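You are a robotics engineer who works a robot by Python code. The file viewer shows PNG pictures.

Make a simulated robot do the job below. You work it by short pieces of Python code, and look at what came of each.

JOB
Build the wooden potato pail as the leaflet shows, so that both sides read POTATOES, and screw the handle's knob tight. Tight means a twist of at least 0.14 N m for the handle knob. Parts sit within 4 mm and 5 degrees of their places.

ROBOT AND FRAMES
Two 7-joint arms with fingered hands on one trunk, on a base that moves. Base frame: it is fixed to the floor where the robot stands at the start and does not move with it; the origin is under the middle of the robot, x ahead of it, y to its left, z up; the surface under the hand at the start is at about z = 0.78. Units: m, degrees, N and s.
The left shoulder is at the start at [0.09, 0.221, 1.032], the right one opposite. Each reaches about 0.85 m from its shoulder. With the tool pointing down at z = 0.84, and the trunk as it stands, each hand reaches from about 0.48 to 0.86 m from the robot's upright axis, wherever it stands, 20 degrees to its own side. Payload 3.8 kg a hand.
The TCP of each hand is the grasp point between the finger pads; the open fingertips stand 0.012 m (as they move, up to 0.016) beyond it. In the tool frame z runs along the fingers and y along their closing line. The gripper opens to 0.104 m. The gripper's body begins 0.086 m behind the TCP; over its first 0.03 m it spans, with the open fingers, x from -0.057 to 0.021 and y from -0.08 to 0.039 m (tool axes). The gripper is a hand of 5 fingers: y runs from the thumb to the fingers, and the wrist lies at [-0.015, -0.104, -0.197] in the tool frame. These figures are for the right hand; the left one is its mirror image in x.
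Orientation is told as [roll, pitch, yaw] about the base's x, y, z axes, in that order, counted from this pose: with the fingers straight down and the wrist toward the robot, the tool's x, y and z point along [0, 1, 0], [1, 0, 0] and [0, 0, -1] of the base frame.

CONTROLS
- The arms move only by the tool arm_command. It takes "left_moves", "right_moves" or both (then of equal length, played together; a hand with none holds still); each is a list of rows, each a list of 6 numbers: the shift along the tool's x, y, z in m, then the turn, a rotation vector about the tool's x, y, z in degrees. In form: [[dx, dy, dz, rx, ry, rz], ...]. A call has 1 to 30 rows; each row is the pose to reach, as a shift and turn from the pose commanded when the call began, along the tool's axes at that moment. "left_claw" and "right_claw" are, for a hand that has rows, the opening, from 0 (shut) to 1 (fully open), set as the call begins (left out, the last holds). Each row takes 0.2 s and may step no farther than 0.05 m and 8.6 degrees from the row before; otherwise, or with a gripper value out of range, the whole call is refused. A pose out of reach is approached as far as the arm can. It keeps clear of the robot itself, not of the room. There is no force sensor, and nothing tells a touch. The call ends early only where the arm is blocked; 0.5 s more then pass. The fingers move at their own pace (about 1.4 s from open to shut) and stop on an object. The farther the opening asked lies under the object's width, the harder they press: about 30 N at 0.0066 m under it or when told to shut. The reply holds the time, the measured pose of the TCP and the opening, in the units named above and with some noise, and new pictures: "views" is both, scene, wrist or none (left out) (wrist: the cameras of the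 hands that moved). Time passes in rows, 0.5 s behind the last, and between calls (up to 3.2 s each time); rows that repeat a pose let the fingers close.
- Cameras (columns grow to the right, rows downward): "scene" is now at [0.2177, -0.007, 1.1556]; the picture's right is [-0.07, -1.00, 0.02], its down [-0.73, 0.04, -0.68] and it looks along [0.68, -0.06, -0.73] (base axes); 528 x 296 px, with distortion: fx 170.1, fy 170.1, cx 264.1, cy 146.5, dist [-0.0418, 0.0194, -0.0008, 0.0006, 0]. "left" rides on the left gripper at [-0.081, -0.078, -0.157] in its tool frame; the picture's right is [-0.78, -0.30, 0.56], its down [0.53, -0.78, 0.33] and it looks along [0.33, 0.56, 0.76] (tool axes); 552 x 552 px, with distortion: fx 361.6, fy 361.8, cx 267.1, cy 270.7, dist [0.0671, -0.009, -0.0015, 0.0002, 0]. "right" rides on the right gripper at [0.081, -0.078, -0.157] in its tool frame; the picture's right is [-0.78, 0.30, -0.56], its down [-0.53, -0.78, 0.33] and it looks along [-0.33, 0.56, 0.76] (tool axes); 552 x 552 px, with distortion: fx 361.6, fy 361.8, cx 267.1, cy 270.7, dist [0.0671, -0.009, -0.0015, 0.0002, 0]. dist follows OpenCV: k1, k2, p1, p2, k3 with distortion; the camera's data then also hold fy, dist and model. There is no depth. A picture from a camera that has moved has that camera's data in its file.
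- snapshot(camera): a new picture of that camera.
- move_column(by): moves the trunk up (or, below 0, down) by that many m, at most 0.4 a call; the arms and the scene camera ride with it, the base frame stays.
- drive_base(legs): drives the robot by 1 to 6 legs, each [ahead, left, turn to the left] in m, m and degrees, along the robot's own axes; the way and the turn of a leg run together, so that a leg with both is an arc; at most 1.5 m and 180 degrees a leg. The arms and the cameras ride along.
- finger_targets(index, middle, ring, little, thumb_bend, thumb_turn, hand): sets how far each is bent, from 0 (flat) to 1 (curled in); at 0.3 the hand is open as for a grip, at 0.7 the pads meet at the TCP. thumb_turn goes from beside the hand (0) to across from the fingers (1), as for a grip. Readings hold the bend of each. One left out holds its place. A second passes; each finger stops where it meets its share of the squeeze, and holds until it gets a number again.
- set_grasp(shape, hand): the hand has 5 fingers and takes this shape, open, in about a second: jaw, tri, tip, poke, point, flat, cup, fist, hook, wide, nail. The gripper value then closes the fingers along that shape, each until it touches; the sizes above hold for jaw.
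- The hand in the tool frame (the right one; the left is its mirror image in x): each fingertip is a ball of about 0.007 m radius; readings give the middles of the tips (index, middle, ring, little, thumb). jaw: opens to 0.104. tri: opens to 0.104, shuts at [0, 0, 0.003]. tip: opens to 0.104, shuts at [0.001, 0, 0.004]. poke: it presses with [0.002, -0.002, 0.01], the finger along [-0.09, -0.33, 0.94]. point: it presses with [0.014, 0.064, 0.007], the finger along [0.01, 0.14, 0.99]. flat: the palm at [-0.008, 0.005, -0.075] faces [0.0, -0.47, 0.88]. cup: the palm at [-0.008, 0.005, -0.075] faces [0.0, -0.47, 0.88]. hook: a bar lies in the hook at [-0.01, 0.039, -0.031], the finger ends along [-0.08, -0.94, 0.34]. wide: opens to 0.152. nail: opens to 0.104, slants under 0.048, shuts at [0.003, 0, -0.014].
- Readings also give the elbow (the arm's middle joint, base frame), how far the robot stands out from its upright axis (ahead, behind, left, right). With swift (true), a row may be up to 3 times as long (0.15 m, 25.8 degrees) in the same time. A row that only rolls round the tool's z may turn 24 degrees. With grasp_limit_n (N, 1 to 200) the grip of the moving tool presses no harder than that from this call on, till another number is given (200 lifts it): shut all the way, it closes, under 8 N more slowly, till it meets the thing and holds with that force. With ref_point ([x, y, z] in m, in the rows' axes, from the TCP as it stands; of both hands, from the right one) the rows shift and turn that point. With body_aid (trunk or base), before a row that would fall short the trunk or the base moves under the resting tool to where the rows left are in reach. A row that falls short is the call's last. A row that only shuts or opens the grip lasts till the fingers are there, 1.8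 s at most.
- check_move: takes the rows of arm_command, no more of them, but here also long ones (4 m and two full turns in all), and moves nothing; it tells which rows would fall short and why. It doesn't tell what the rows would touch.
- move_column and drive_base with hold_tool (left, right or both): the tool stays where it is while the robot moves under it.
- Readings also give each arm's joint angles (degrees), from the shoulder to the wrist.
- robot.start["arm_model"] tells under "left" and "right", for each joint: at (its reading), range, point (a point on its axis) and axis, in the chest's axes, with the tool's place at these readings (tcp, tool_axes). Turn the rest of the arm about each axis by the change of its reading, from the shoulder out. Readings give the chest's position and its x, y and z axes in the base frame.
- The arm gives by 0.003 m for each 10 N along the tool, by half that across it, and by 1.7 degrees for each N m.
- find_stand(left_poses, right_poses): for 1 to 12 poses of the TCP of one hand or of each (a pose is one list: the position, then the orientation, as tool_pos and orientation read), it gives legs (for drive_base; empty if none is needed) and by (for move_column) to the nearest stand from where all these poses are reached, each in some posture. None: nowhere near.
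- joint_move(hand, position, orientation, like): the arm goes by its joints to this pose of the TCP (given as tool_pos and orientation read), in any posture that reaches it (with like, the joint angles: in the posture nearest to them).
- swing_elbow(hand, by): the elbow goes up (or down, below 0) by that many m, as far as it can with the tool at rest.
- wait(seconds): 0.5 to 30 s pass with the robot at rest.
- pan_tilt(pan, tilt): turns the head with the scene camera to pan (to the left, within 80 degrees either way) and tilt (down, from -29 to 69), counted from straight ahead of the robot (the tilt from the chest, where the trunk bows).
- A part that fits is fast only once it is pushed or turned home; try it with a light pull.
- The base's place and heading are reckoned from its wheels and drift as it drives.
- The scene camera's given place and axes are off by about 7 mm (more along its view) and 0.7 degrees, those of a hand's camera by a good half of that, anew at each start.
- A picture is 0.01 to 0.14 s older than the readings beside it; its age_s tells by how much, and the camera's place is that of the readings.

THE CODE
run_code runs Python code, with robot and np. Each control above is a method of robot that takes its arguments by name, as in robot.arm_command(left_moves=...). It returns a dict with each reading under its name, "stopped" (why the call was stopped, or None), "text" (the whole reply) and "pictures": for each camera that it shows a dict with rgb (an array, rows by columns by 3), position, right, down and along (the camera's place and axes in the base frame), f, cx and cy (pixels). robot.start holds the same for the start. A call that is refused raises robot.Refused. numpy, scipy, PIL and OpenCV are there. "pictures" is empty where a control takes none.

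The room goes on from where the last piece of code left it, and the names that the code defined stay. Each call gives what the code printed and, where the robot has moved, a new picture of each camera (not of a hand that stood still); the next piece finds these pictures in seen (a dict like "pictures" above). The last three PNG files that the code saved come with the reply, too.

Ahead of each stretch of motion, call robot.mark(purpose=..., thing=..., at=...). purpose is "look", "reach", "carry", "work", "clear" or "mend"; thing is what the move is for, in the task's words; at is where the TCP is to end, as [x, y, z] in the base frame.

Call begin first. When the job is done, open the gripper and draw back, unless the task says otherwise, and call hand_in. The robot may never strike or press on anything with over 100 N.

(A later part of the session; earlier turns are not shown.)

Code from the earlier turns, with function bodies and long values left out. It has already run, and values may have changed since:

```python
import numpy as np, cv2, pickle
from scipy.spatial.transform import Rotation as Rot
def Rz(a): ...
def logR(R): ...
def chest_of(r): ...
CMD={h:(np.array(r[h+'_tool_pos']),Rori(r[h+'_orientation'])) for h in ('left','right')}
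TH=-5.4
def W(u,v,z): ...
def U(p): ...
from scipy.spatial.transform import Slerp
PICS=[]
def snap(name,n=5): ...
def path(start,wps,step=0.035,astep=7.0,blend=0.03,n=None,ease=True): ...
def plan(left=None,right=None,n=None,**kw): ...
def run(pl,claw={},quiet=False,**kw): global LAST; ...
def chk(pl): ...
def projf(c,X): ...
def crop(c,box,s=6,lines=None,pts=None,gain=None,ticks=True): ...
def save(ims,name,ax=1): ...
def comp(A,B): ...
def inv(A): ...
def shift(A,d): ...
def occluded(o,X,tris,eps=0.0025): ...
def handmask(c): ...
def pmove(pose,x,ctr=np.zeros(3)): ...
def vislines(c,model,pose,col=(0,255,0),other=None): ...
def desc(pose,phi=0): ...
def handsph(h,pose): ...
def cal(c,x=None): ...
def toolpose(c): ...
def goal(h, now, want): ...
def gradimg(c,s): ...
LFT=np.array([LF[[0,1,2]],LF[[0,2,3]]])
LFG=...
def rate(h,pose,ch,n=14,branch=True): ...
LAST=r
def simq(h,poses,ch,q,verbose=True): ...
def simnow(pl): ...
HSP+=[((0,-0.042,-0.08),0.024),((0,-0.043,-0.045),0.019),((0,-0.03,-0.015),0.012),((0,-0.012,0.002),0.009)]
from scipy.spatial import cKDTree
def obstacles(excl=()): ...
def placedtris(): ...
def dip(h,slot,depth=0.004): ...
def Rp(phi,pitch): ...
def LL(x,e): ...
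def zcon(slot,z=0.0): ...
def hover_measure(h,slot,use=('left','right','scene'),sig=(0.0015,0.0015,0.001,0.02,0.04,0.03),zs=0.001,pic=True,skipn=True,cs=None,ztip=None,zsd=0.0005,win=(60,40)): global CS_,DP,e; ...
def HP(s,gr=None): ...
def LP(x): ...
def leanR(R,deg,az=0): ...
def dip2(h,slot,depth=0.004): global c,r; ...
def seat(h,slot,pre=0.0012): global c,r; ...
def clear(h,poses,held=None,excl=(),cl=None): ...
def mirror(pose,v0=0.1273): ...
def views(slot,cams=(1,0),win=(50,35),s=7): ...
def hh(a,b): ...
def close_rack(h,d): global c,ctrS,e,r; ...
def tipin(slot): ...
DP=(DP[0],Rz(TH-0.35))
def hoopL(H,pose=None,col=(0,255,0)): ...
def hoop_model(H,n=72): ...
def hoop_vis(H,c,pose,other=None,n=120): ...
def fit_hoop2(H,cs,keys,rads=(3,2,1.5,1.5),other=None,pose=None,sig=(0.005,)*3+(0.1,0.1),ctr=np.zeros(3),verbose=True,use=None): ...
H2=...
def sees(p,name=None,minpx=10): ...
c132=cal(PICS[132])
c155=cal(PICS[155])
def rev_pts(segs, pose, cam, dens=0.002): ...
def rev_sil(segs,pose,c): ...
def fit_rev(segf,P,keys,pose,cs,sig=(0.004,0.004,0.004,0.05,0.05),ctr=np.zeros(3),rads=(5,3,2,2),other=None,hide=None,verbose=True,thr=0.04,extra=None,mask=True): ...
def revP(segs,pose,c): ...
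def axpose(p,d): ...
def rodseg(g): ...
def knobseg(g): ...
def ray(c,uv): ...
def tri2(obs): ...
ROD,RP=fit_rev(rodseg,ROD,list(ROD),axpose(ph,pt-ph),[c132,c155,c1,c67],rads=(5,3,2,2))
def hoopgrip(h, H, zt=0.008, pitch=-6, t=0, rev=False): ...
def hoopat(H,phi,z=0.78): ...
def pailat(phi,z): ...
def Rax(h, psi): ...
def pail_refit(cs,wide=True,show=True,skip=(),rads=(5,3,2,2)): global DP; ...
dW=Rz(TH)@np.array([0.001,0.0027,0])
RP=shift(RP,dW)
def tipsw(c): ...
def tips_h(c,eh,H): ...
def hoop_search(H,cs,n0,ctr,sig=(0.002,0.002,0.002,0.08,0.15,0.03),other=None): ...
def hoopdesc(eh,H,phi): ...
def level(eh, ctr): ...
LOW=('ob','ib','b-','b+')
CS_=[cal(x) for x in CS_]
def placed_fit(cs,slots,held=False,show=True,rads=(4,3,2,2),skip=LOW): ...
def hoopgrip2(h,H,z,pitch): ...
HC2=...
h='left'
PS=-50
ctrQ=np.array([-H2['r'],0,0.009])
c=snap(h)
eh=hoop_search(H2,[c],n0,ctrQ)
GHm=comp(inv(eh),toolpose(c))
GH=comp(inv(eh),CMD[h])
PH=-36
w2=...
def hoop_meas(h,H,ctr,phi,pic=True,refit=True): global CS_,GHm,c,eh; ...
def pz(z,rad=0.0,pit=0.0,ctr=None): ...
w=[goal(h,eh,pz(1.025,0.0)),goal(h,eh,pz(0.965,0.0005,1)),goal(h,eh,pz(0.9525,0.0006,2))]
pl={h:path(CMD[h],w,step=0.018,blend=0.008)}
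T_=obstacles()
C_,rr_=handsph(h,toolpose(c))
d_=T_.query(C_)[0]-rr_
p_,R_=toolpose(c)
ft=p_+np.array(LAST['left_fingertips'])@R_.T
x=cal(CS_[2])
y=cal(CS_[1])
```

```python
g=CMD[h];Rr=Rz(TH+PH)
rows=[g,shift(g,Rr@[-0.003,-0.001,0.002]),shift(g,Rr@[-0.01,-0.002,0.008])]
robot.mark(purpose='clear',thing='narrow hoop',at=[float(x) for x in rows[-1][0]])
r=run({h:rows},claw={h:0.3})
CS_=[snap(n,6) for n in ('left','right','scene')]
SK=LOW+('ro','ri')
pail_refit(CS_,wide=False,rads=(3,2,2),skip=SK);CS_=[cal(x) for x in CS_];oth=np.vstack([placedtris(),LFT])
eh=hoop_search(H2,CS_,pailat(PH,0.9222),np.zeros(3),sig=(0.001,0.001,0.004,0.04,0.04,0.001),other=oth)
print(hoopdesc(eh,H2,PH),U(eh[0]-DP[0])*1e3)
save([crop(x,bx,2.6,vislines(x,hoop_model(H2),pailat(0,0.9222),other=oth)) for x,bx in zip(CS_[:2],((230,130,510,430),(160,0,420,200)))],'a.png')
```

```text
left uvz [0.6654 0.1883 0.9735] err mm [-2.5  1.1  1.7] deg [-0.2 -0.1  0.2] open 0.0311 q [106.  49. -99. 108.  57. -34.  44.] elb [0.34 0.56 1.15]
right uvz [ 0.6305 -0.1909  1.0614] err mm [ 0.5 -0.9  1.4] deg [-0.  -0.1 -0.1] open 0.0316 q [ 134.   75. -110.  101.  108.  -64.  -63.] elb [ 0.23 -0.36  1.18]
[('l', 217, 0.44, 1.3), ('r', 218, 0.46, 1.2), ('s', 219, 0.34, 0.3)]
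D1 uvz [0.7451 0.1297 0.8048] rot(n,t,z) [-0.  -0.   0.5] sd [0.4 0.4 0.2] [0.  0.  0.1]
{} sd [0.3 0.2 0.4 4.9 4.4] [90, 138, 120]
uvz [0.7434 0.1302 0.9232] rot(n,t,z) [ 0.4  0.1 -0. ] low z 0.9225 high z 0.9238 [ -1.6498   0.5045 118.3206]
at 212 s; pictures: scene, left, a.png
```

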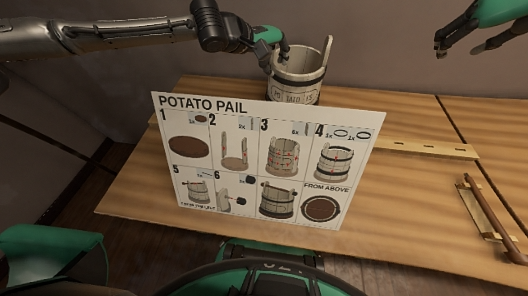

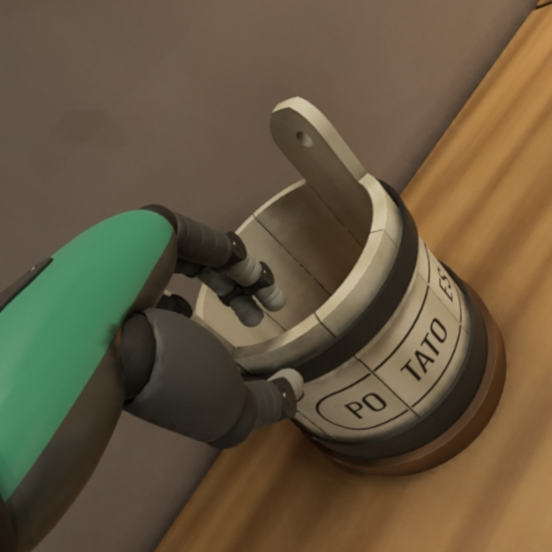

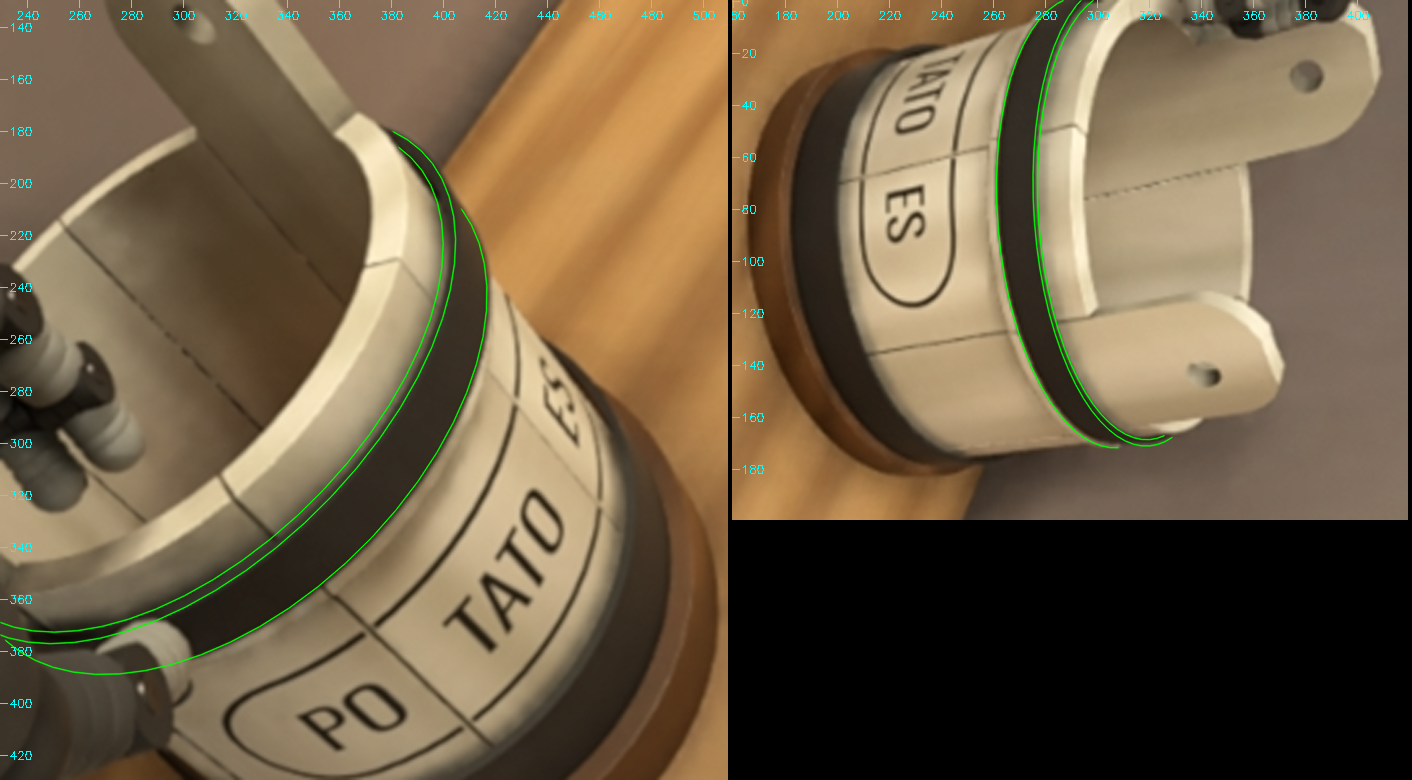

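```python
ids=[c_['id'] for c_ in PICS[186:200] if c_['name']=='right'];print([(i,U(cal(PICS[i])['position']).round(2).tolist()) for i in ids])
cr_=[cal(PICS[i]) for i in (193,195,197)]
def rodseg(g): return [(-g['hl'],g['hr']-0.003,-g['hl']+0.003,g['hr'],1),(-g['hl']+0.003,g['hr'],0,g['hr'],4),(0,g['r'],g['L']-0.0012,g['r'],45),(g['L']-0.0012,g['r'],g['L'],g['r']-0.0012,1),(g['L'],g['tr'],g['L']+g['tl'],g['tr'],8)]
ROD2,RP2=fit_rev(rodseg,ROD,list(ROD),RP,cr_+[cal(CS_[2])],rads=(6,4,3,2,2),extra=lambda g,po:np.array([po[1][2,2]/0.003]))
save([crop(x,(100,400,420,552),4,revP(rodseg(ROD2),RP2,x)) for x in cr_[:2]],'a.png',0)
```

```text
[(186, [0.58, 0.21, 1.11]), (188, [0.54, 0.17, 1.18]), (191, [0.56, 0.03, 1.19]), (193, [0.22, -0.33, 0.95]), (194, [0.22, -0.33, 0.95]), (195, [0.23, -0.33, 1.0]), (197, [0.21, -0.36, 0.98])]
{'hl': 0.0164, 'hr': 0.0136, 'r': 0.0065, 'L': 0.1708, 'tr': 0.003, 'tl': 0.0124} o [ 0.3054 -0.3727  0.8063] axis [ 1.     -0.0007 -0.0015] sd [0.4 0.2 0.1 0.8 0.2 0.6 0.2 0.6 0.3 2.8 1.3] [51, 116, 97, 87]
at 212 s; pictures: a.png
```

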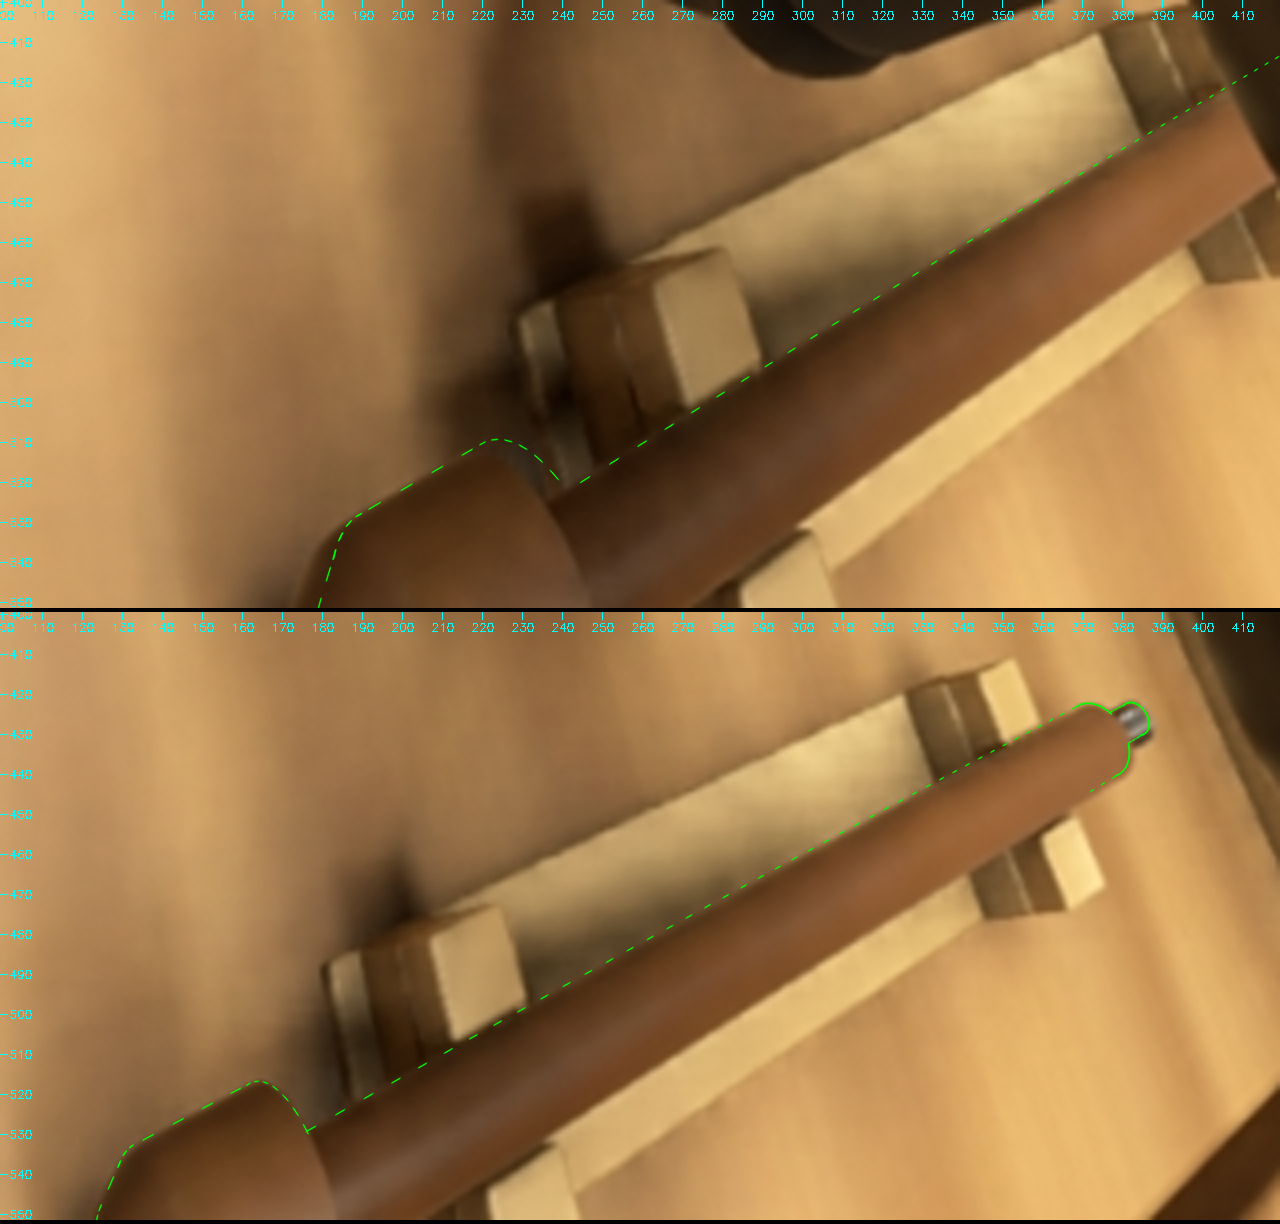

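```python
def rev_sil(segs,pose,c):
    X,T,I=rev_pts(segs,pose,c['position']);D=X-c['position'];zz=np.maximum(D@c['along'],0.02);uv=(np.c_[D@c['right'],D@c['down']]/zz[:,None]*c['f']).astype(np.float32);ok=np.ones(len(X),bool)
    for i in range(len(segs)):
        hull=cv2.convexHull(uv[I==i]);ok&=np.array([cv2.pointPolygonTest(hull,(float(a),float(b)),True)<0.12 for a,b in uv])
    ok&=D@c['along']>0.55*np.linalg.norm(D,axis=1)
    return X,T,ok
def reframe(c,d): x=dict(c);x['position']=c['position']+d;return x
ROD,RP=fit_rev(rodseg,ROD2,list(ROD),RP2,cr_+[cal(CS_[2]),reframe(c155,dW),reframe(c132,dW)],rads=(4,3,2,2),extra=lambda g,po:np.array([po[1][2,2]/0.003]))
save([crop(x,(100,400,420,552),4,revP(rodseg(ROD),RP,x)) for x in cr_[1:]],'a.png',0)
def rodpose(u,v,z): return axpose(W(u,v,z),Rz(TH)@[0,-1,0])
def rodgripR(s,pitch): 
    # right hand on the shaft, index toward the head; in the frame of rodpose
    ref=rodpose(0,0,0);R=Rp(0,pitch);return comp(inv(ref),(ref[0]+ref[1]@[0,0,s]-R@[0,0,0.0028],R))
def headgripL(psi,s=-0.007):
    ref=rodpose(0,0,0);R=Rax('left',psi);return comp(inv(ref),(ref[0]+ref[1]@[0,0,s]-R@[0,0.001,0.0037],R))
print(RP[1][:,1],rodpose(0,0,0)[1][:,1])
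chN=chest_of(LAST)
for hp in ((0.66,0.36,1.06),(0.68,0.40,1.04),(0.7455,0.42,0.995)):
    for pit in (-15,-30):print(hp,pit,rate('right',comp(rodpose(*hp),rodgripR(0.075,pit)),chN))
    for ps in (45,60,75):print(hp,ps,rate('left',comp(rodpose(*hp),headgripL(ps)),chN),rate('left',shift(comp(rodpose(*hp),headgripL(ps)),Rz(TH)@[0,0.04,0]),chN))
```

```text
{'hl': 0.0164, 'hr': 0.0137, 'r': 0.0067, 'L': 0.1708, 'tr': 0.0023, 'tl': 0.0127} o [ 0.3051 -0.3727  0.8071] axis [ 1.     -0.0018 -0.001 ] sd [0.4 0.1 0.  0.3 0.1 0.3 0.1 0.3 0.2 2.  0.9] [82, 156, 134, 94, 43, 50]
[ 0.001  -0.0001  1.    ] [0. 0. 1.]
(0.66, 0.36, 1.06) -15 (22, np.float64(0.09), [113, -1, -90, 78, 53, -83, 81])
(0.66, 0.36, 1.06) -30 (24, np.float64(0.065), [108, 1, -90, 88, 32, -88, 89])
(0.66, 0.36, 1.06) 45 (40, np.float64(0.119), [47, 48, -11, 88, 103, -75, 79]) (36, np.float64(0.144), [47, 50, -9, 82, 105, -79, 74])
(0.66, 0.36, 1.06) 60 (29, np.float64(0.156), [87, 67, -72, 82, 135, -65, 80]) (27, np.float64(0.178), [87, 67, -71, 77, 137, -70, 75])
(0.66, 0.36, 1.06) 75 (26, np.float64(0.16), [97, 62, -81, 75, 138, -75, 90]) (26, np.float64(0.178), [96, 63, -80, 69, 138, -80, 86])
(0.68, 0.4, 1.04) -15 (13, np.float64(0.075), [111, -10, -91, 64, 51, -79, 78])
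(0.68, 0.4, 1.04) -30 (16, np.float64(0.053), [107, -7, -93, 75, 31, -83, 89])
(0.68, 0.4, 1.04) 45 (42, np.float64(0.155), [59, 59, -35, 76, 122, -68, 66]) (40, np.float64(0.176), [61, 60, -35, 69, 124, -73, 61])
(0.68, 0.4, 1.04) 60 (28, np.float64(0.167), [85, 63, -70, 70, 136, -71, 73]) (28, np.float64(0.184), [85, 62, -69, 63, 136, -77, 68])
(0.68, 0.4, 1.04) 75 (30, np.float64(0.161), [90, 57, -72, 62, 134, -82, 84]) (27, np.float64(0.162), [91, 56, -72, 53, 134, -88, 80])
(0.7455, 0.42, 0.995) -15 no 0.005
(0.7455, 0.42, 0.995) -30 (6, np.float64(0.017), [98, -17, -90, 50, 23, -69, 82])
(0.7455, 0.42, 0.995) 45 (40, np.float64(0.1), [73, 44, -44, 45, 120, -75, 51]) (28, np.float64(0.087), [79, 41, -44, 30, 119, -82, 44])
(0.7455, 0.42, 0.995) 60 (31, np.float64(0.084), [84, 41, -59, 33, 124, -83, 60]) no 0.005
(0.7455, 0.42, 0.995) 75 no 0.007 no 0.023
at 212 s; pictures: a.png
```

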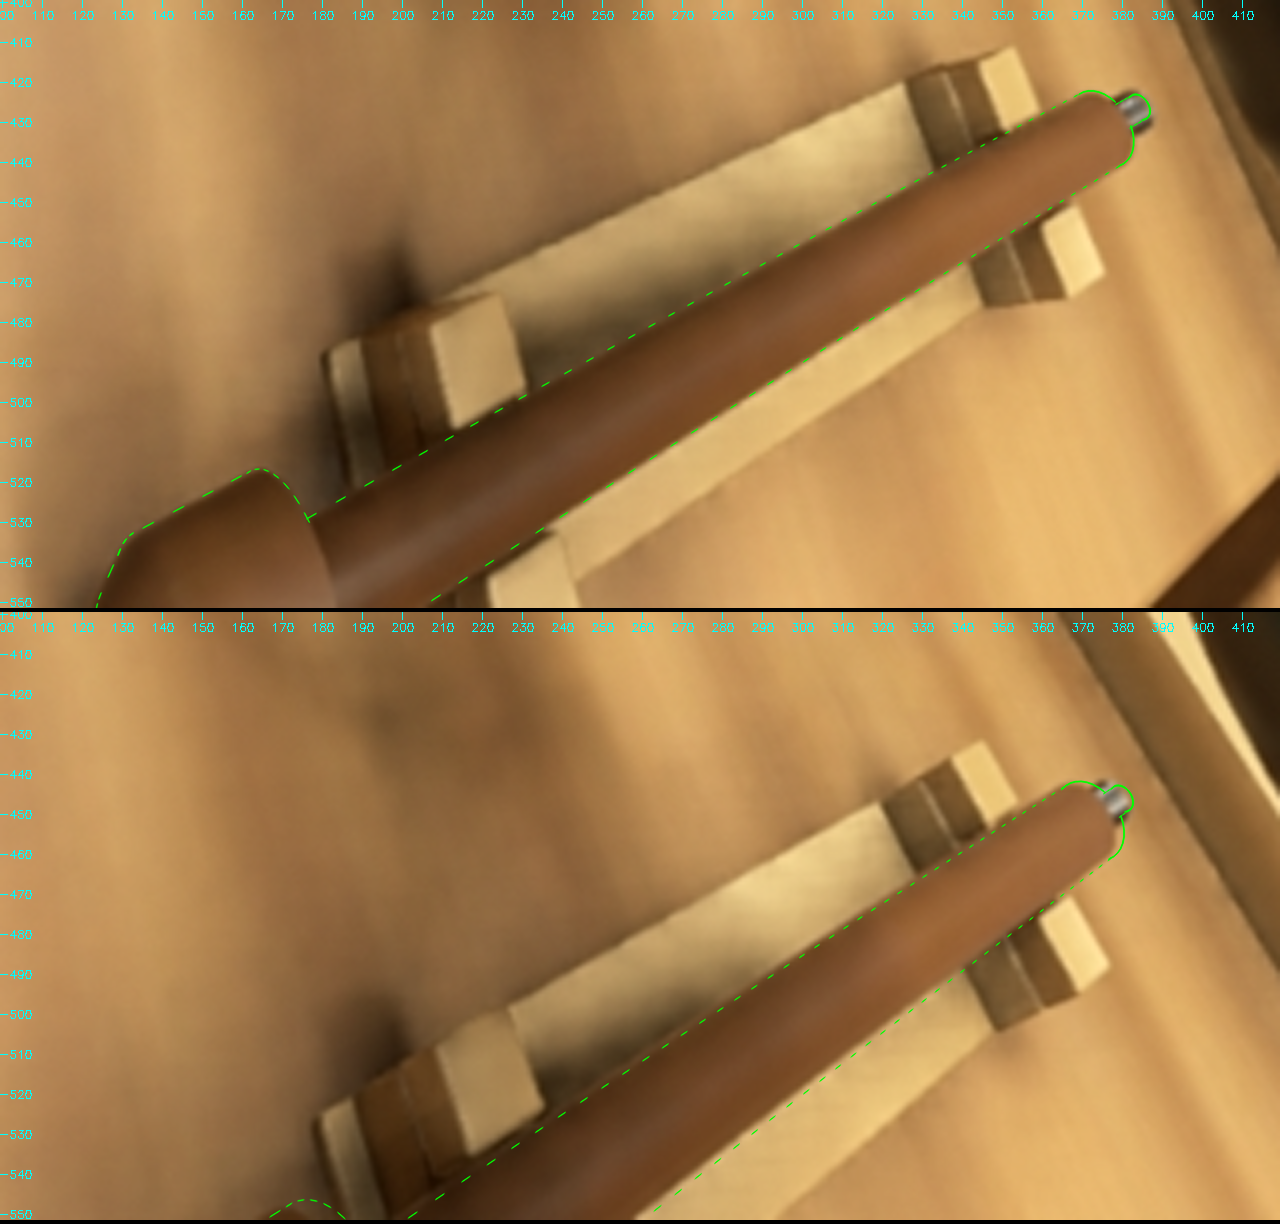

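```python
ROD.update(tr=0.0033,L=0.172);RP=(np.r_[RP[0][:2],0.8062],RP[1])
PSI=55;HO=rodpose(0.66,0.36,1.06)
gRod=rodgripR(0.072,0);pk=shift(comp(RP,gRod),[0,0,-0.0008]);print(desc(pk))
gL=CMD['left'];preL=shift(comp(HO,headgripL(PSI)),Rz(TH)@[0,0.05,0])
sl=Slerp([0,1],Rot.from_matrix([gL[1],preL[1]]))
wL=[shift(gL,Rz(TH+PH)@[-0.02,0,0.03]),(W(0.625,0.27,1.06),sl(0.2).as_matrix()),preL]
wR=[(W(0.42,-0.345,0.93),Rp(86,-8)),shift(pk,[0,0,0.035]),pk]
pl=plan(left=wL,right=wR,blend=0.02);q=simnow(pl);clear('left',pl['left']);clear('right',pl['right'])
RC=np.c_[np.zeros(40),np.zeros(40),np.linspace(-0.016,0.185,40)]
hoR=comp(HO,rodgripR(0.072,-12))
w2=[shift(pk,[0,0,0.04]),(W(0.43,-0.33,0.93),Rp(82,0)),(W(0.57,-0.13,1.06),Rp(45,-6)),(W(0.625,0.10,1.08),Rp(10,-10)),hoR]
p2=path(pk,w2,blend=0.025);simq('right',p2,chN,q['right']);clear('right',p2,gRod,cl=RC);print('hand-hand',hh(p2,preL),hh([hoR],comp(HO,headgripL(PSI))))
print([round(float(cKDTree(LFG).query(RC@comp(p,inv(gRod))[1].T+comp(p,inv(gRod))[0])[0].min()),3) for p in p2])
pI=path(preL,[comp(x,headgripL(PSI)) for x in (HO,rodpose(0.70,0.41,1.03),rodpose(0.7455,0.415,0.994),rodpose(0.7455,0.3,0.994),rodpose(0.7455,0.216,0.994))]);simq('left',pI,chN,q['left']);clear('left',pI)
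```

```text
uvz [ 0.3771 -0.3729  0.8081] rot(n,t,z) [-180.    -0.1  179.9]
left 21 err 0.0001 q [103, 70, -93, 77, 148, -64, 65] elbow [0.26 0.63 1.14] arm clr (0.057, 0) hand clr (0.06, 0) margin (16, 5, 20)
right 21 err 0.0 q [124, 106, -128, 88, 119, -87, -110] elbow [ 0.09 -0.37  1.09] arm clr (0.267, 0) hand clr (0.19, 2) margin (19, 3, 20)
 hand mm [20, 39, 53, 72, 94, 102, 106, 111, 117, 123, 130, 137, 145, 153, 161, 170, 179, 188, 197, 204, 208] wall 0.164
 hand mm [225, 240, 256, 272, 288, 304, 320, 336, 353, 370, 387, 404, 421, 436, 445, 453, 460, 468, 471, 471, 470] wall 0.212
right 26 err 0.0001 q [128, -4, -107, 74, 74, -71, 84] elbow [ 0.39 -0.03  1.26] arm clr (0.154, 25) hand clr (0.107, 15) margin (19, 2, 25)
 hand mm [471, 464, 446, 428, 407, 382, 356, 328, 299, 272, 246, 221, 196, 171, 147, 127, 111, 103, 101, 107, 98, 81, 72, 72, 81, 87] wall 0.176
 part mm [470, 465, 451, 437, 421, 401, 382, 361, 338, 311, 283, 254, 224, 196, 170, 148, 130, 117, 107, 100, 92, 90, 86, 79, 74, 72]
hand-hand 0.106 0.056
[0.358, 0.352, 0.335, 0.317, 0.294, 0.262, 0.229, 0.197, 0.165, 0.135, 0.107, 0.085, 0.075, 0.079, 0.094, 0.108, 0.124, 0.139, 0.155, 0.167, 0.176, 0.184, 0.192, 0.201, 0.207, 0.21]
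left 13 err 0.0002 q [97, 42, -97, 68, 147, -44, 69] elbow [0.37 0.54 1.12] arm clr (0.063, 12) hand clr (0.168, 0) margin (11, 5, 5)
 hand mm [191, 168, 176, 192, 198, 192, 165, 133, 101, 68, 36, 12, 1] wall 0.078
at 212 s; pictures: none, as the robot has not moved
```

```python
chk(pl)
robot.mark(purpose='reach',thing='handle rod',at=[float(x) for x in pk[0]])
r=run(pl,claw={'right':0.28,'left':0.42})
h='right';c=snap(h)
_,er=fit_rev(rodseg,ROD,[],RP,[c,snap('scene',6)],rads=(8,5,3,2),sig=(0.002,0.001,0.002,0.002,0.01),ctr=np.array([0,0,0.072]))
def tips_r(c,er): return (((tipsw(c)-er[0])@er[1])*1e3).round(1).tolist()
print(tips_r(c,er))
save([crop(c,(0,150,450,552),2,revP(rodseg(ROD),er,c))],'a.png')
```

```text
every row is in reach
left uvz [0.6588 0.4228 1.063 ] err mm [-0.6  2.1  2.2] deg [ 0.1  0.4 -0.1] open 0.0422 q [101.  70. -91.  77. 147. -65.  66.] elb [0.26 0.63 1.14]
right uvz [ 0.3771 -0.3733  0.8089] err mm [-0.  -0.4  0.8] deg [ 0.  -0.1 -0.1] open 0.029 q [ 124.  106. -128.   88.  119.  -87. -110.] elb [ 0.09 -0.37  1.09]
{} o [ 0.3055 -0.3747  0.8049] axis [ 1.     -0.0045 -0.0016] sd [0.2 0.3 0.1 1.8 1.3] [129, 107]
[[22.9, 0.5, 63.7], [23.7, 0.3, 80.1], [-21.0, 1.2, 71.5]]
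at 217 s; pictures: scene, right, left, a.png
```

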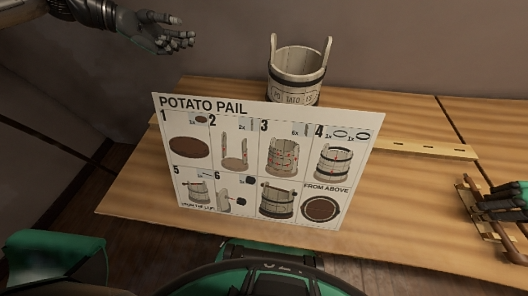

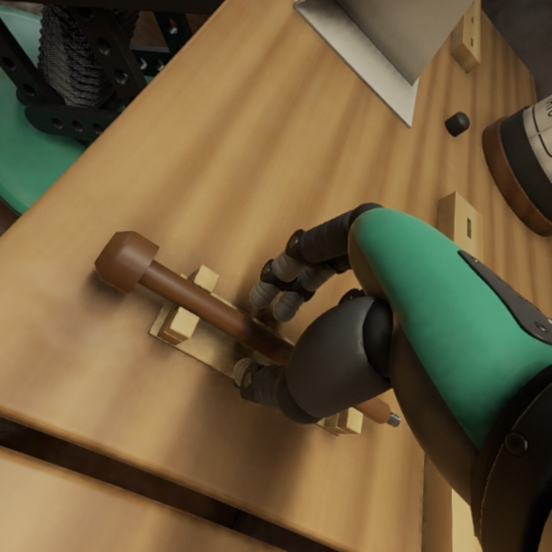

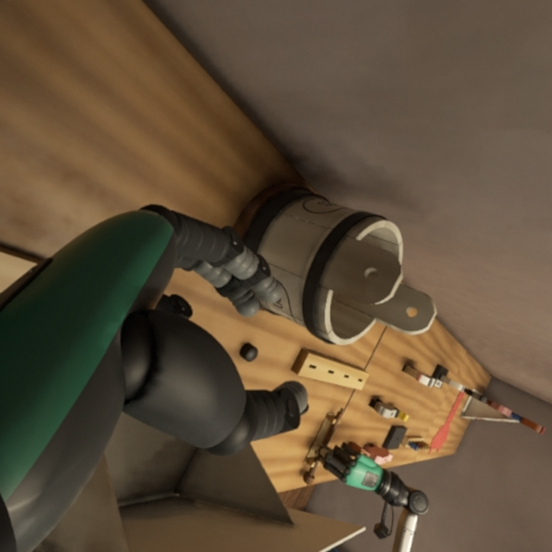

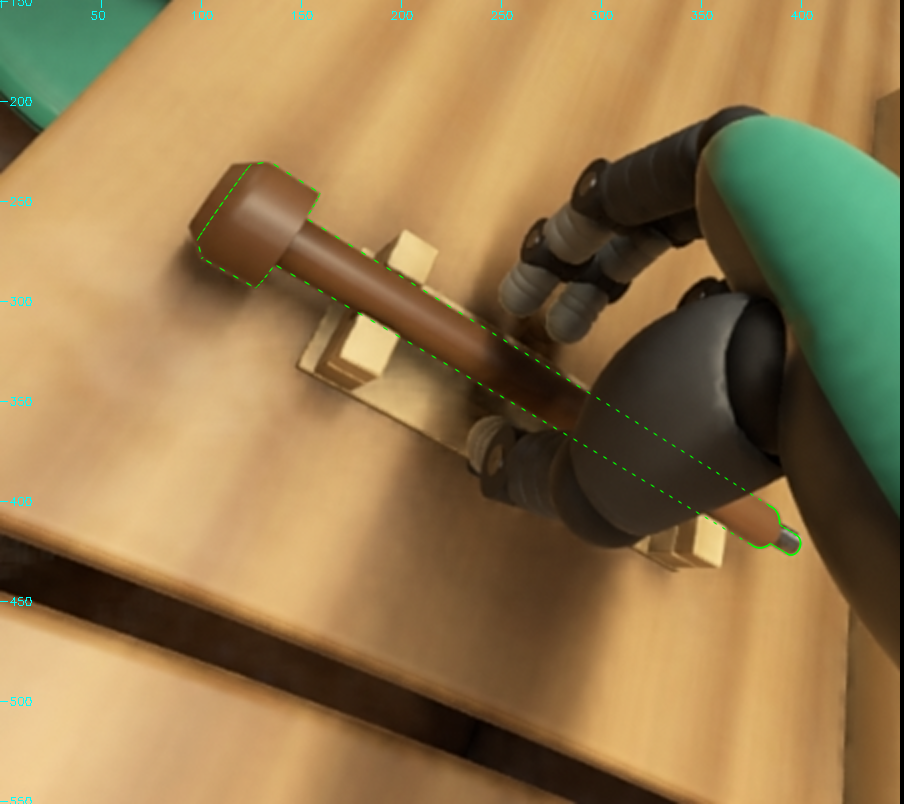

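```python
def rodseg(g): return [(-g['hl']-g['cl'],g['cr'],-g['hl'],g['hr'],2),(-g['hl'],g['hr'],0,g['hr'],5),(0,g['r'],g['L']-0.0012,g['r'],45),(g['L']-0.0012,g['r'],g['L'],g['r']-0.0012,1),(g['L'],g['tr'],g['L']+g['tl'],g['tr'],8)]
ROD.update(hl=0.014,cl=0.006,cr=0.0095)
ROD,er=fit_rev(rodseg,ROD,['hl','cl','cr','hr','r','L'],er,[c]+cr_,rads=(4,3,2),sig=(0.001,0.001,0.001,0.002,0.005),ctr=np.array([0,0,0.072]))
_,er=fit_rev(rodseg,ROD,[],er,[c],rads=(3,2),sig=(0.001,0.0005,0.002,0.002,0.01),ctr=np.array([0,0,0.072]))
tp=np.array(tips_r(c,er))/1e3;print(tp*1e3);mid=0.25*(tp[0]+tp[1])+0.5*tp[2]
im0=crop(c,(60,200,260,380),4,revP(rodseg(ROD),er,c))
g=shift(CMD[h],er[1]@[-mid[0],-mid[1]-0.0007,0]);print(U(g[0]-CMD[h][0])*1e3)
r=run({h:[g]*4},claw={h:0},grasp_limit_n=12)
c=snap(h);ctrR=np.array([0,0,0.072])
_,er=fit_rev(rodseg,ROD,[],er,[c],rads=(5,3,2),sig=(0.001,0.001,0.002,0.01,0.02),ctr=ctrR);print(tips_r(c,er))
GRm=comp(inv(er),toolpose(c))
save([im0,crop(c,(60,200,420,440),3,revP(rodseg(ROD),er,c))],'a.png')
tp=np.array(tips_r(c,er))
if 0.005<r['right_opening']<0.014 and np.abs(tp[:,1]).max()<3:
    g=CMD[h];l0=[shift(g,[0,0,z]) for z in (0.005,0.014)]
    w2=[shift(g,[0,0,0.045]),(W(0.43,-0.33,0.93),Rp(82,0)),(W(0.57,-0.13,1.06),Rp(45,-6)),(W(0.625,0.10,1.08),Rp(10,-10)),hoR]
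    pl={h:l0+path(l0[-1],w2,blend=0.025)};simnow(pl)
    robot.mark(purpose='carry',thing='handle rod',at=[float(x) for x in hoR[0]])
    r=run(pl)
    CS_=[snap(n,6) for n in ('left','right','scene')];n0=comp(toolpose(CS_[1]),inv(GRm))
    save([crop(x,(0,0,552,552),1.3,revP(rodseg(ROD),n0,x)) for x in CS_[:2]],'b.png')
```

```text
{'hl': 0.0144, 'cl': 0.0056, 'cr': 0.0088, 'hr': 0.0139, 'r': 0.0069, 'L': 0.1747} o [ 0.3056 -0.3738  0.8028] axis [ 1.     -0.002  -0.0013] sd [0.3 0.3 0.3 0.1 0.  0.3 0.  0.1 0.1 1.3 0.6] [149, 85, 150, 111]
{} o [ 0.3056 -0.3737  0.8026] axis [ 1.     -0.0029 -0.0021] sd [0.1 0.2 0.1 1.7 1.2] [148]
[[ 21.8   2.8  63.6]
 [ 22.5   2.6  80. ]
 [-22.2   3.5  71.3]]
[-0.0078  0.025  -3.8   ]
left uvz [0.6588 0.4228 1.0629] err mm [-0.6  2.1  2.1] deg [ 0.1  0.3 -0.1] open 0.0422 q [101.  70. -91.  77. 147. -65.  66.] elb [0.26 0.63 1.14]
right uvz [ 0.3781 -0.3723  0.805 ] err mm [1.  0.6 0.7] deg [ 0.  -0.1 -0.1] open 0.0116 q [ 124.  106. -129.   88.  120.  -86. -110.] elb [ 0.09 -0.37  1.09]
{} o [ 0.3061 -0.3738  0.8031] axis [ 1.     -0.0005 -0.0033] sd [0.2 0.4 0.1 3.5 1.9] [144]
[[12.6, -1.8, 62.9], [14.2, -0.3, 80.6], [-13.4, -0.2, 70.8]]
right 28 err 0.0001 q [128, -4, -107, 74, 74, -71, 84] elbow [ 0.39 -0.03  1.26] arm clr (0.155, 27) hand clr (0.107, 17) margin (19, 2, 27)
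left uvz [0.6585 0.4228 1.0627] err mm [-0.9  2.1  1.9] deg [ 0.1  0.3 -0.1] open 0.0422 q [101.  70. -91.  77. 147. -65.  66.] elb [0.26 0.63 1.14]
right uvz [0.659  0.2881 1.0626] err mm [-0.4  0.1 -0.1] deg [ 0.1 -0.  -0.1] open 0.0098 q [ 126.   -3. -104.   74.   71.  -73.   84.] elb [ 0.4  -0.03  1.26]
at 224 s; pictures: scene, right, a.png, b.png
```

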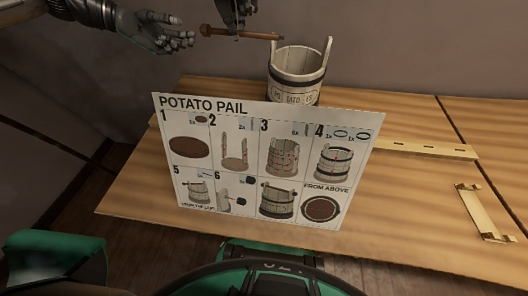

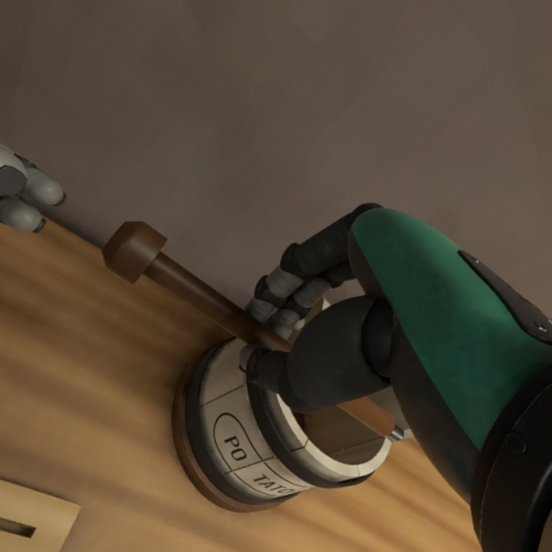

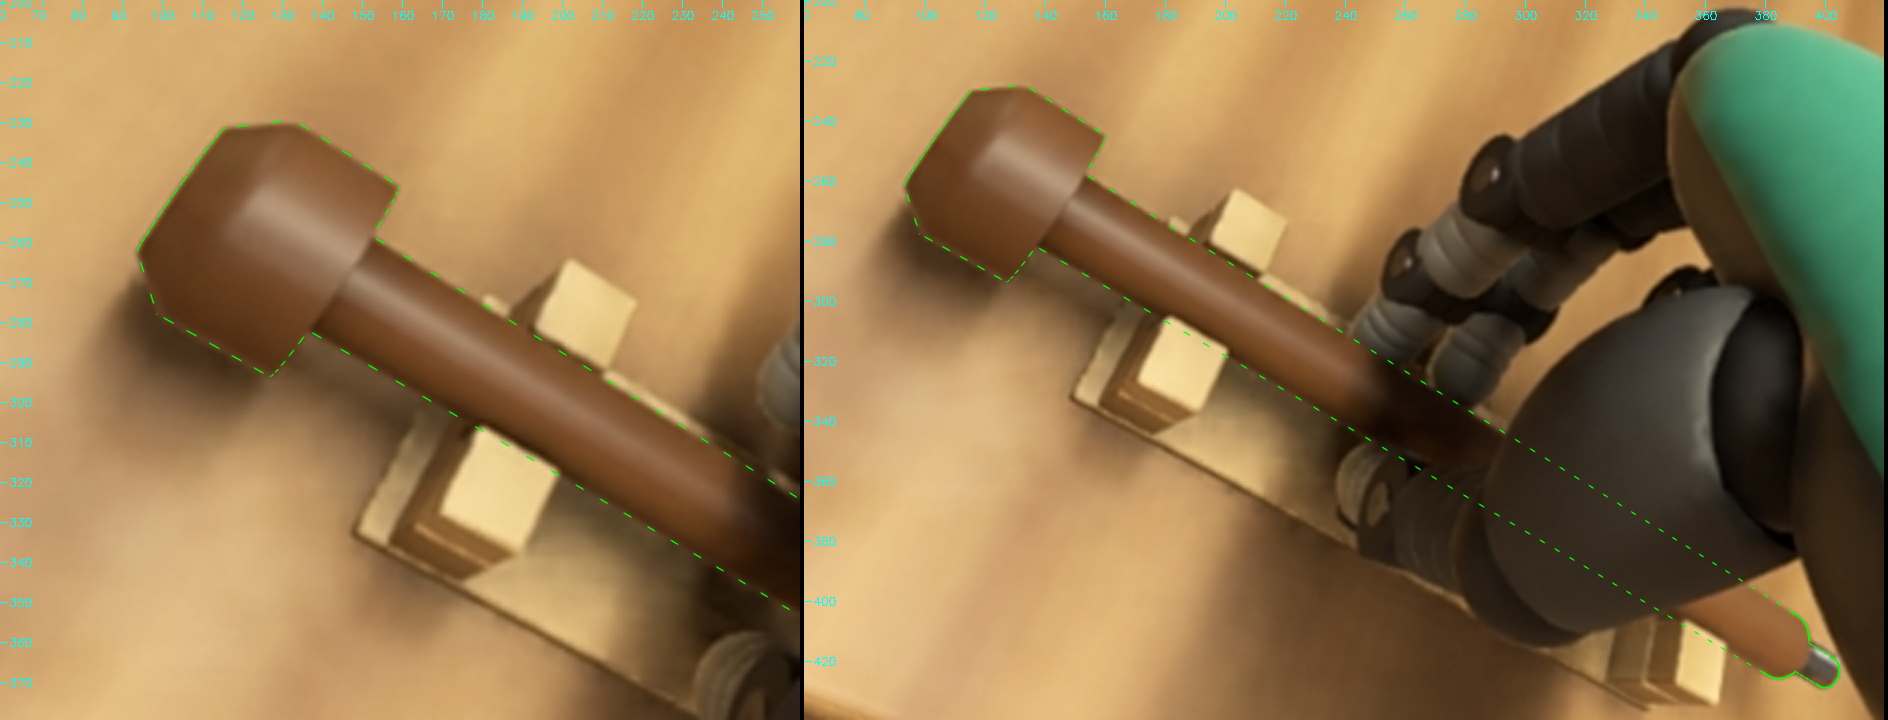

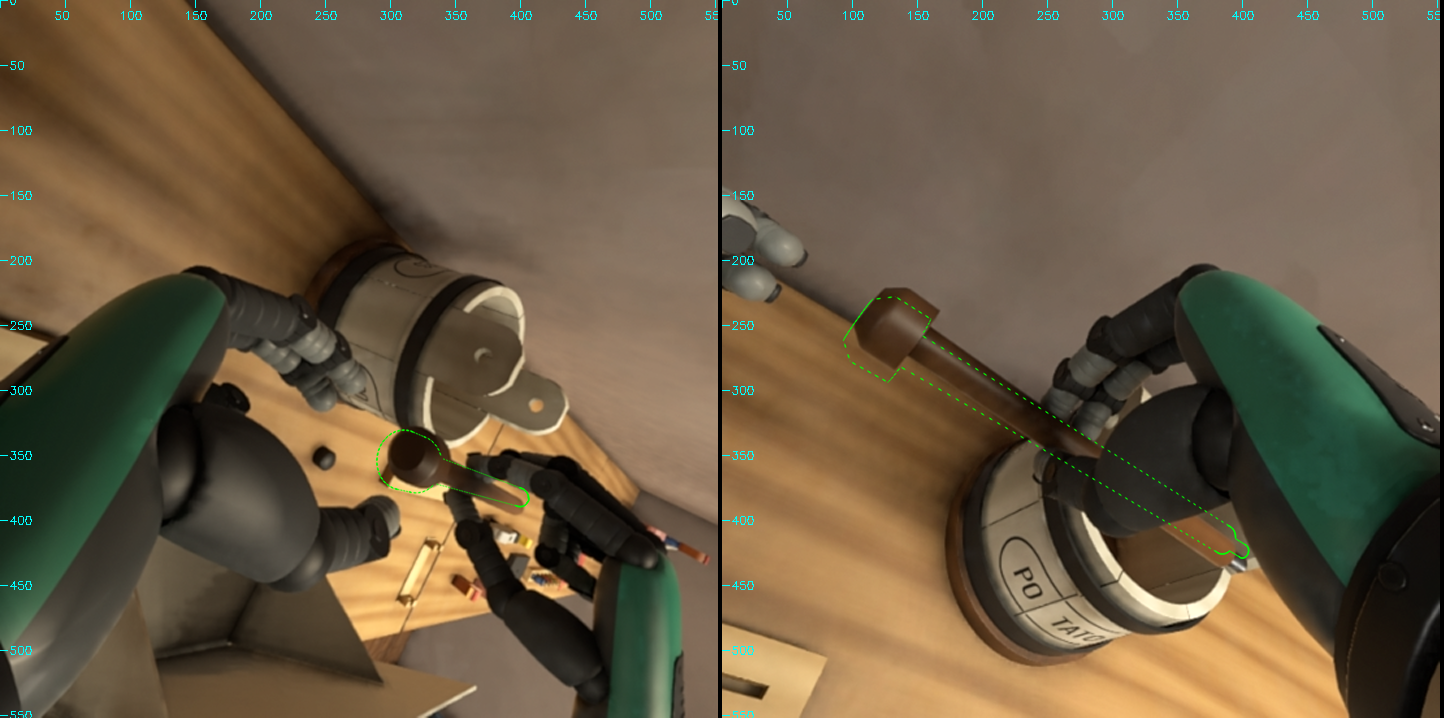

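```python
def sph_hide(hands,cs,grow=0.003):
    sp_=[handsph(hh_,toolpose([x for x in cs if x['name']==hh_][0])) for hh_ in hands];C=np.vstack([s[0] for s in sp_]);rr=np.concatenate([s[1] for s in sp_])+grow
    own=np.concatenate([[hh_]*len(HSP) for hh_ in hands])
    def f(c,X):
        o=np.array(c['position']);d=X-o;L=np.linalg.norm(d,axis=1);d=d/L[:,None];t=d@(C-o).T;dist2=((C-o)**2).sum(1)[None]-t**2
        return ((dist2<rr[None]**2)&(t>0.04)&(t<L[:,None]+0.005)&(own!=c['name'])[None]).any(1)
    return f
def rev_search(segs,cs,pose,ctr,sig,hide=None,other=None,N=1500,seed=0):
    rng=np.random.default_rng(seed);sig=np.r_[sig,1e-9];V=[]
    for c in cs:
        X,T,ok=rev_sil(segs,pose,c)
        if hide:ok&=~hide(c,X)
        if other is not None:ok&=~occluded(np.array(c['position']),X,other,0.001)
        V.append(((X[ok]-pose[0])@pose[1],T[ok]@pose[1]))
    def score(xs,s):
        R=pose[1]@Rot.from_rotvec(xs[:,3:]).as_matrix();o=pose[0]+(xs[:,:3]+ctr)@pose[1].T-R@ctr;tot=np.zeros(len(xs))
        for c,(X,Tn) in zip(cs,V):
            if len(X)==0:continue
            Xw=np.einsum('nij,pj->npi',R,X)+o[:,None];uv=projf(c,Xw);t=projf(c,Xw+1e-4*np.einsum('nij,pj->npi',R,Tn))-uv;t/=np.linalg.norm(t,axis=2,keepdims=True)+1e-12
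            g=gradimg(c,s);Hh,Wd=g.shape[:2];ok=(uv[...,0]>1)&(uv[...,0]<Wd-2)&(uv[...,1]>1)&(uv[...,1]<Hh-2);ui=np.where(ok[...,None],np.round(uv),0).astype(int);gg=g[ui[...,1],ui[...,0]];ok&=~handmask(c)[ui[...,1],ui[...,0]]
            a=np.linalg.norm(gg[...,:3]*t[...,1:2]-gg[...,3:]*t[...,0:1],axis=2);b=np.linalg.norm(gg[...,:3]*t[...,0:1]+gg[...,3:]*t[...,1:2],axis=2)
            tot+=(np.clip(a-b,0,0.09)/0.09*ok).sum(1)*(0.4 if c['name']=='scene' else 1)
        return tot/sum(len(v[0]) for v in V)-0.01*((xs/sig)**2).sum(1)/2
    xs=rng.normal(size=(N,6))*sig;xs[0]=0
    for s,sh in ((4,0.35),(3,0.22),(2,0.12),(1.5,0.07),(1,0.04)):
        sc=score(xs,s);top=xs[np.argsort(-sc)[:40]];xs=np.vstack([top,top[rng.integers(0,40,N)]+rng.normal(size=(N,6))*sig*sh*rng.random((N,1))])
    return pmove(pose,xs[score(xs,1).argmax()],ctr)
hd=sph_hide(['left','right'],CS_)
er=rev_search(rodseg(ROD),CS_,n0,ctrR,(0.002,0.002,0.002,0.08,0.05),hide=hd)
_,er=fit_rev(rodseg,ROD,[],er,CS_,rads=(3,2,2),ctr=ctrR,hide=hd)
print('R tips',tips_r(CS_[1],er));print('L tips',tips_r(CS_[0],er))
save([crop(CS_[0],(270,300,430,420),4.5,revP(rodseg(ROD),er,CS_[0])),crop(CS_[1],(80,200,420,460),2.1,revP(rodseg(ROD),er,CS_[1]))],'a.png')
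save([crop(CS_[2],(150,0,300,70),8,revP(rodseg(ROD),er,CS_[2]))],'b.png')
```

```text
{} o [0.6618 0.3601 1.0627] axis [-0.0608 -0.9979 -0.0223] sd [0.1 0.1 0.1 1.1 0.7] [159, 152, 197]
R tips [[12.6, -3.0, 62.4], [12.8, -2.5, 79.6], [-11.3, -2.3, 72.8]]
L tips [[12.0, -23.9, -58.2], [-2.9, -29.6, -57.1], [-18.4, 28.1, -57.9]]
at 224 s; pictures: a.png, b.png
```

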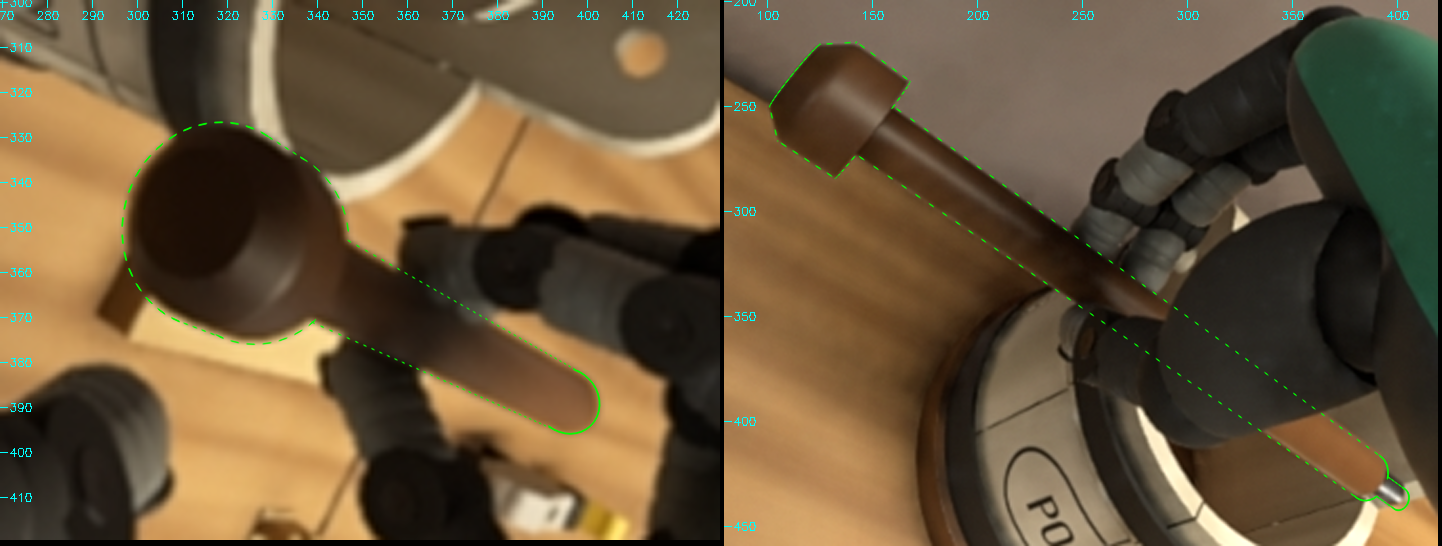

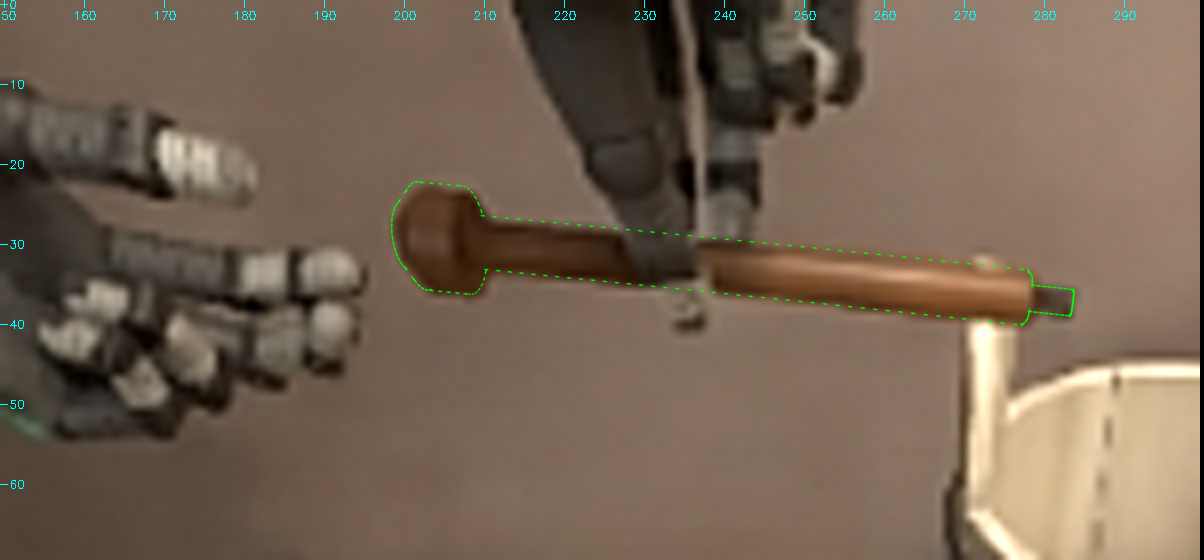

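```python
h='left';erA=axpose(er[0],er[1][:,2]);gHd=headgripL(PSI,-0.0078)
tgt=comp(erA,gHd);p_,R_=toolpose(CS_[0]);g=(tgt[0]+(CMD[h][0]-p_),tgt[1]);print(U(CMD[h][0]-p_)*1e3)
pl={h:path(CMD[h],[shift(g,-0.025*erA[1][:,2]),g],step=0.016,astep=2,blend=0.006)};simnow(pl)
robot.mark(purpose='reach',thing='handle rod',at=[float(x) for x in g[0]])
r=run(pl)
CS_=[snap(n,6) for n in ('left','right','scene')];hd=sph_hide(['left','right'],CS_)
_,er=fit_rev(rodseg,ROD,[],er,CS_,rads=(3,2,2),ctr=ctrR,hide=hd)
print('L tips',tips_r(CS_[0],er));gnow=comp(inv(erA),toolpose(CS_[0]));print((gnow[0]-gHd[0])*1e3,np.degrees(logR(gHd[1].T@gnow[1])))
save([crop(CS_[0],(220,280,430,420),3.5,revP(rodseg(ROD),er,CS_[0])),crop(CS_[1],(30,130,230,330),2.5,revP(rodseg(ROD),er,CS_[1]))],'a.png')
```

```text
[ 0.4843 -1.0602 -1.4052]
left 5 err 0.0002 q [102, 66, -92, 79, 145, -63, 68] elbow [0.28 0.62 1.14] arm clr (0.161, 4) hand clr (0.17, 3) margin (17, 5, 0)
left uvz [0.6602 0.3718 1.0637] err mm [-2.2  1.2  1.4] deg [0.  0.2 0.2] open 0.0422 q [103.  66. -93.  80. 145. -62.  68.] elb [0.27 0.62 1.14]
right uvz [0.6594 0.288  1.0629] err mm [0.  0.  0.2] deg [ 0.2 -0.  -0.1] open 0.0084 q [ 126.   -3. -104.   74.   71.  -73.   84.] elb [ 0.4  -0.03  1.26]
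{} o [0.6609 0.3601 1.0621] axis [-0.0548 -0.9983 -0.021 ] sd [0.1 0.1 0.2 1.6 1. ] [140, 113, 155]
L tips [[18.3, -21.1, -7.8], [3.4, -26.8, -7.8], [-12.1, 30.8, -9.2]]
[-1.2276  0.8554 -0.5482] [-0.0458 -0.1136 -0.1223]
at 226 s; pictures: scene, left, a.png
```

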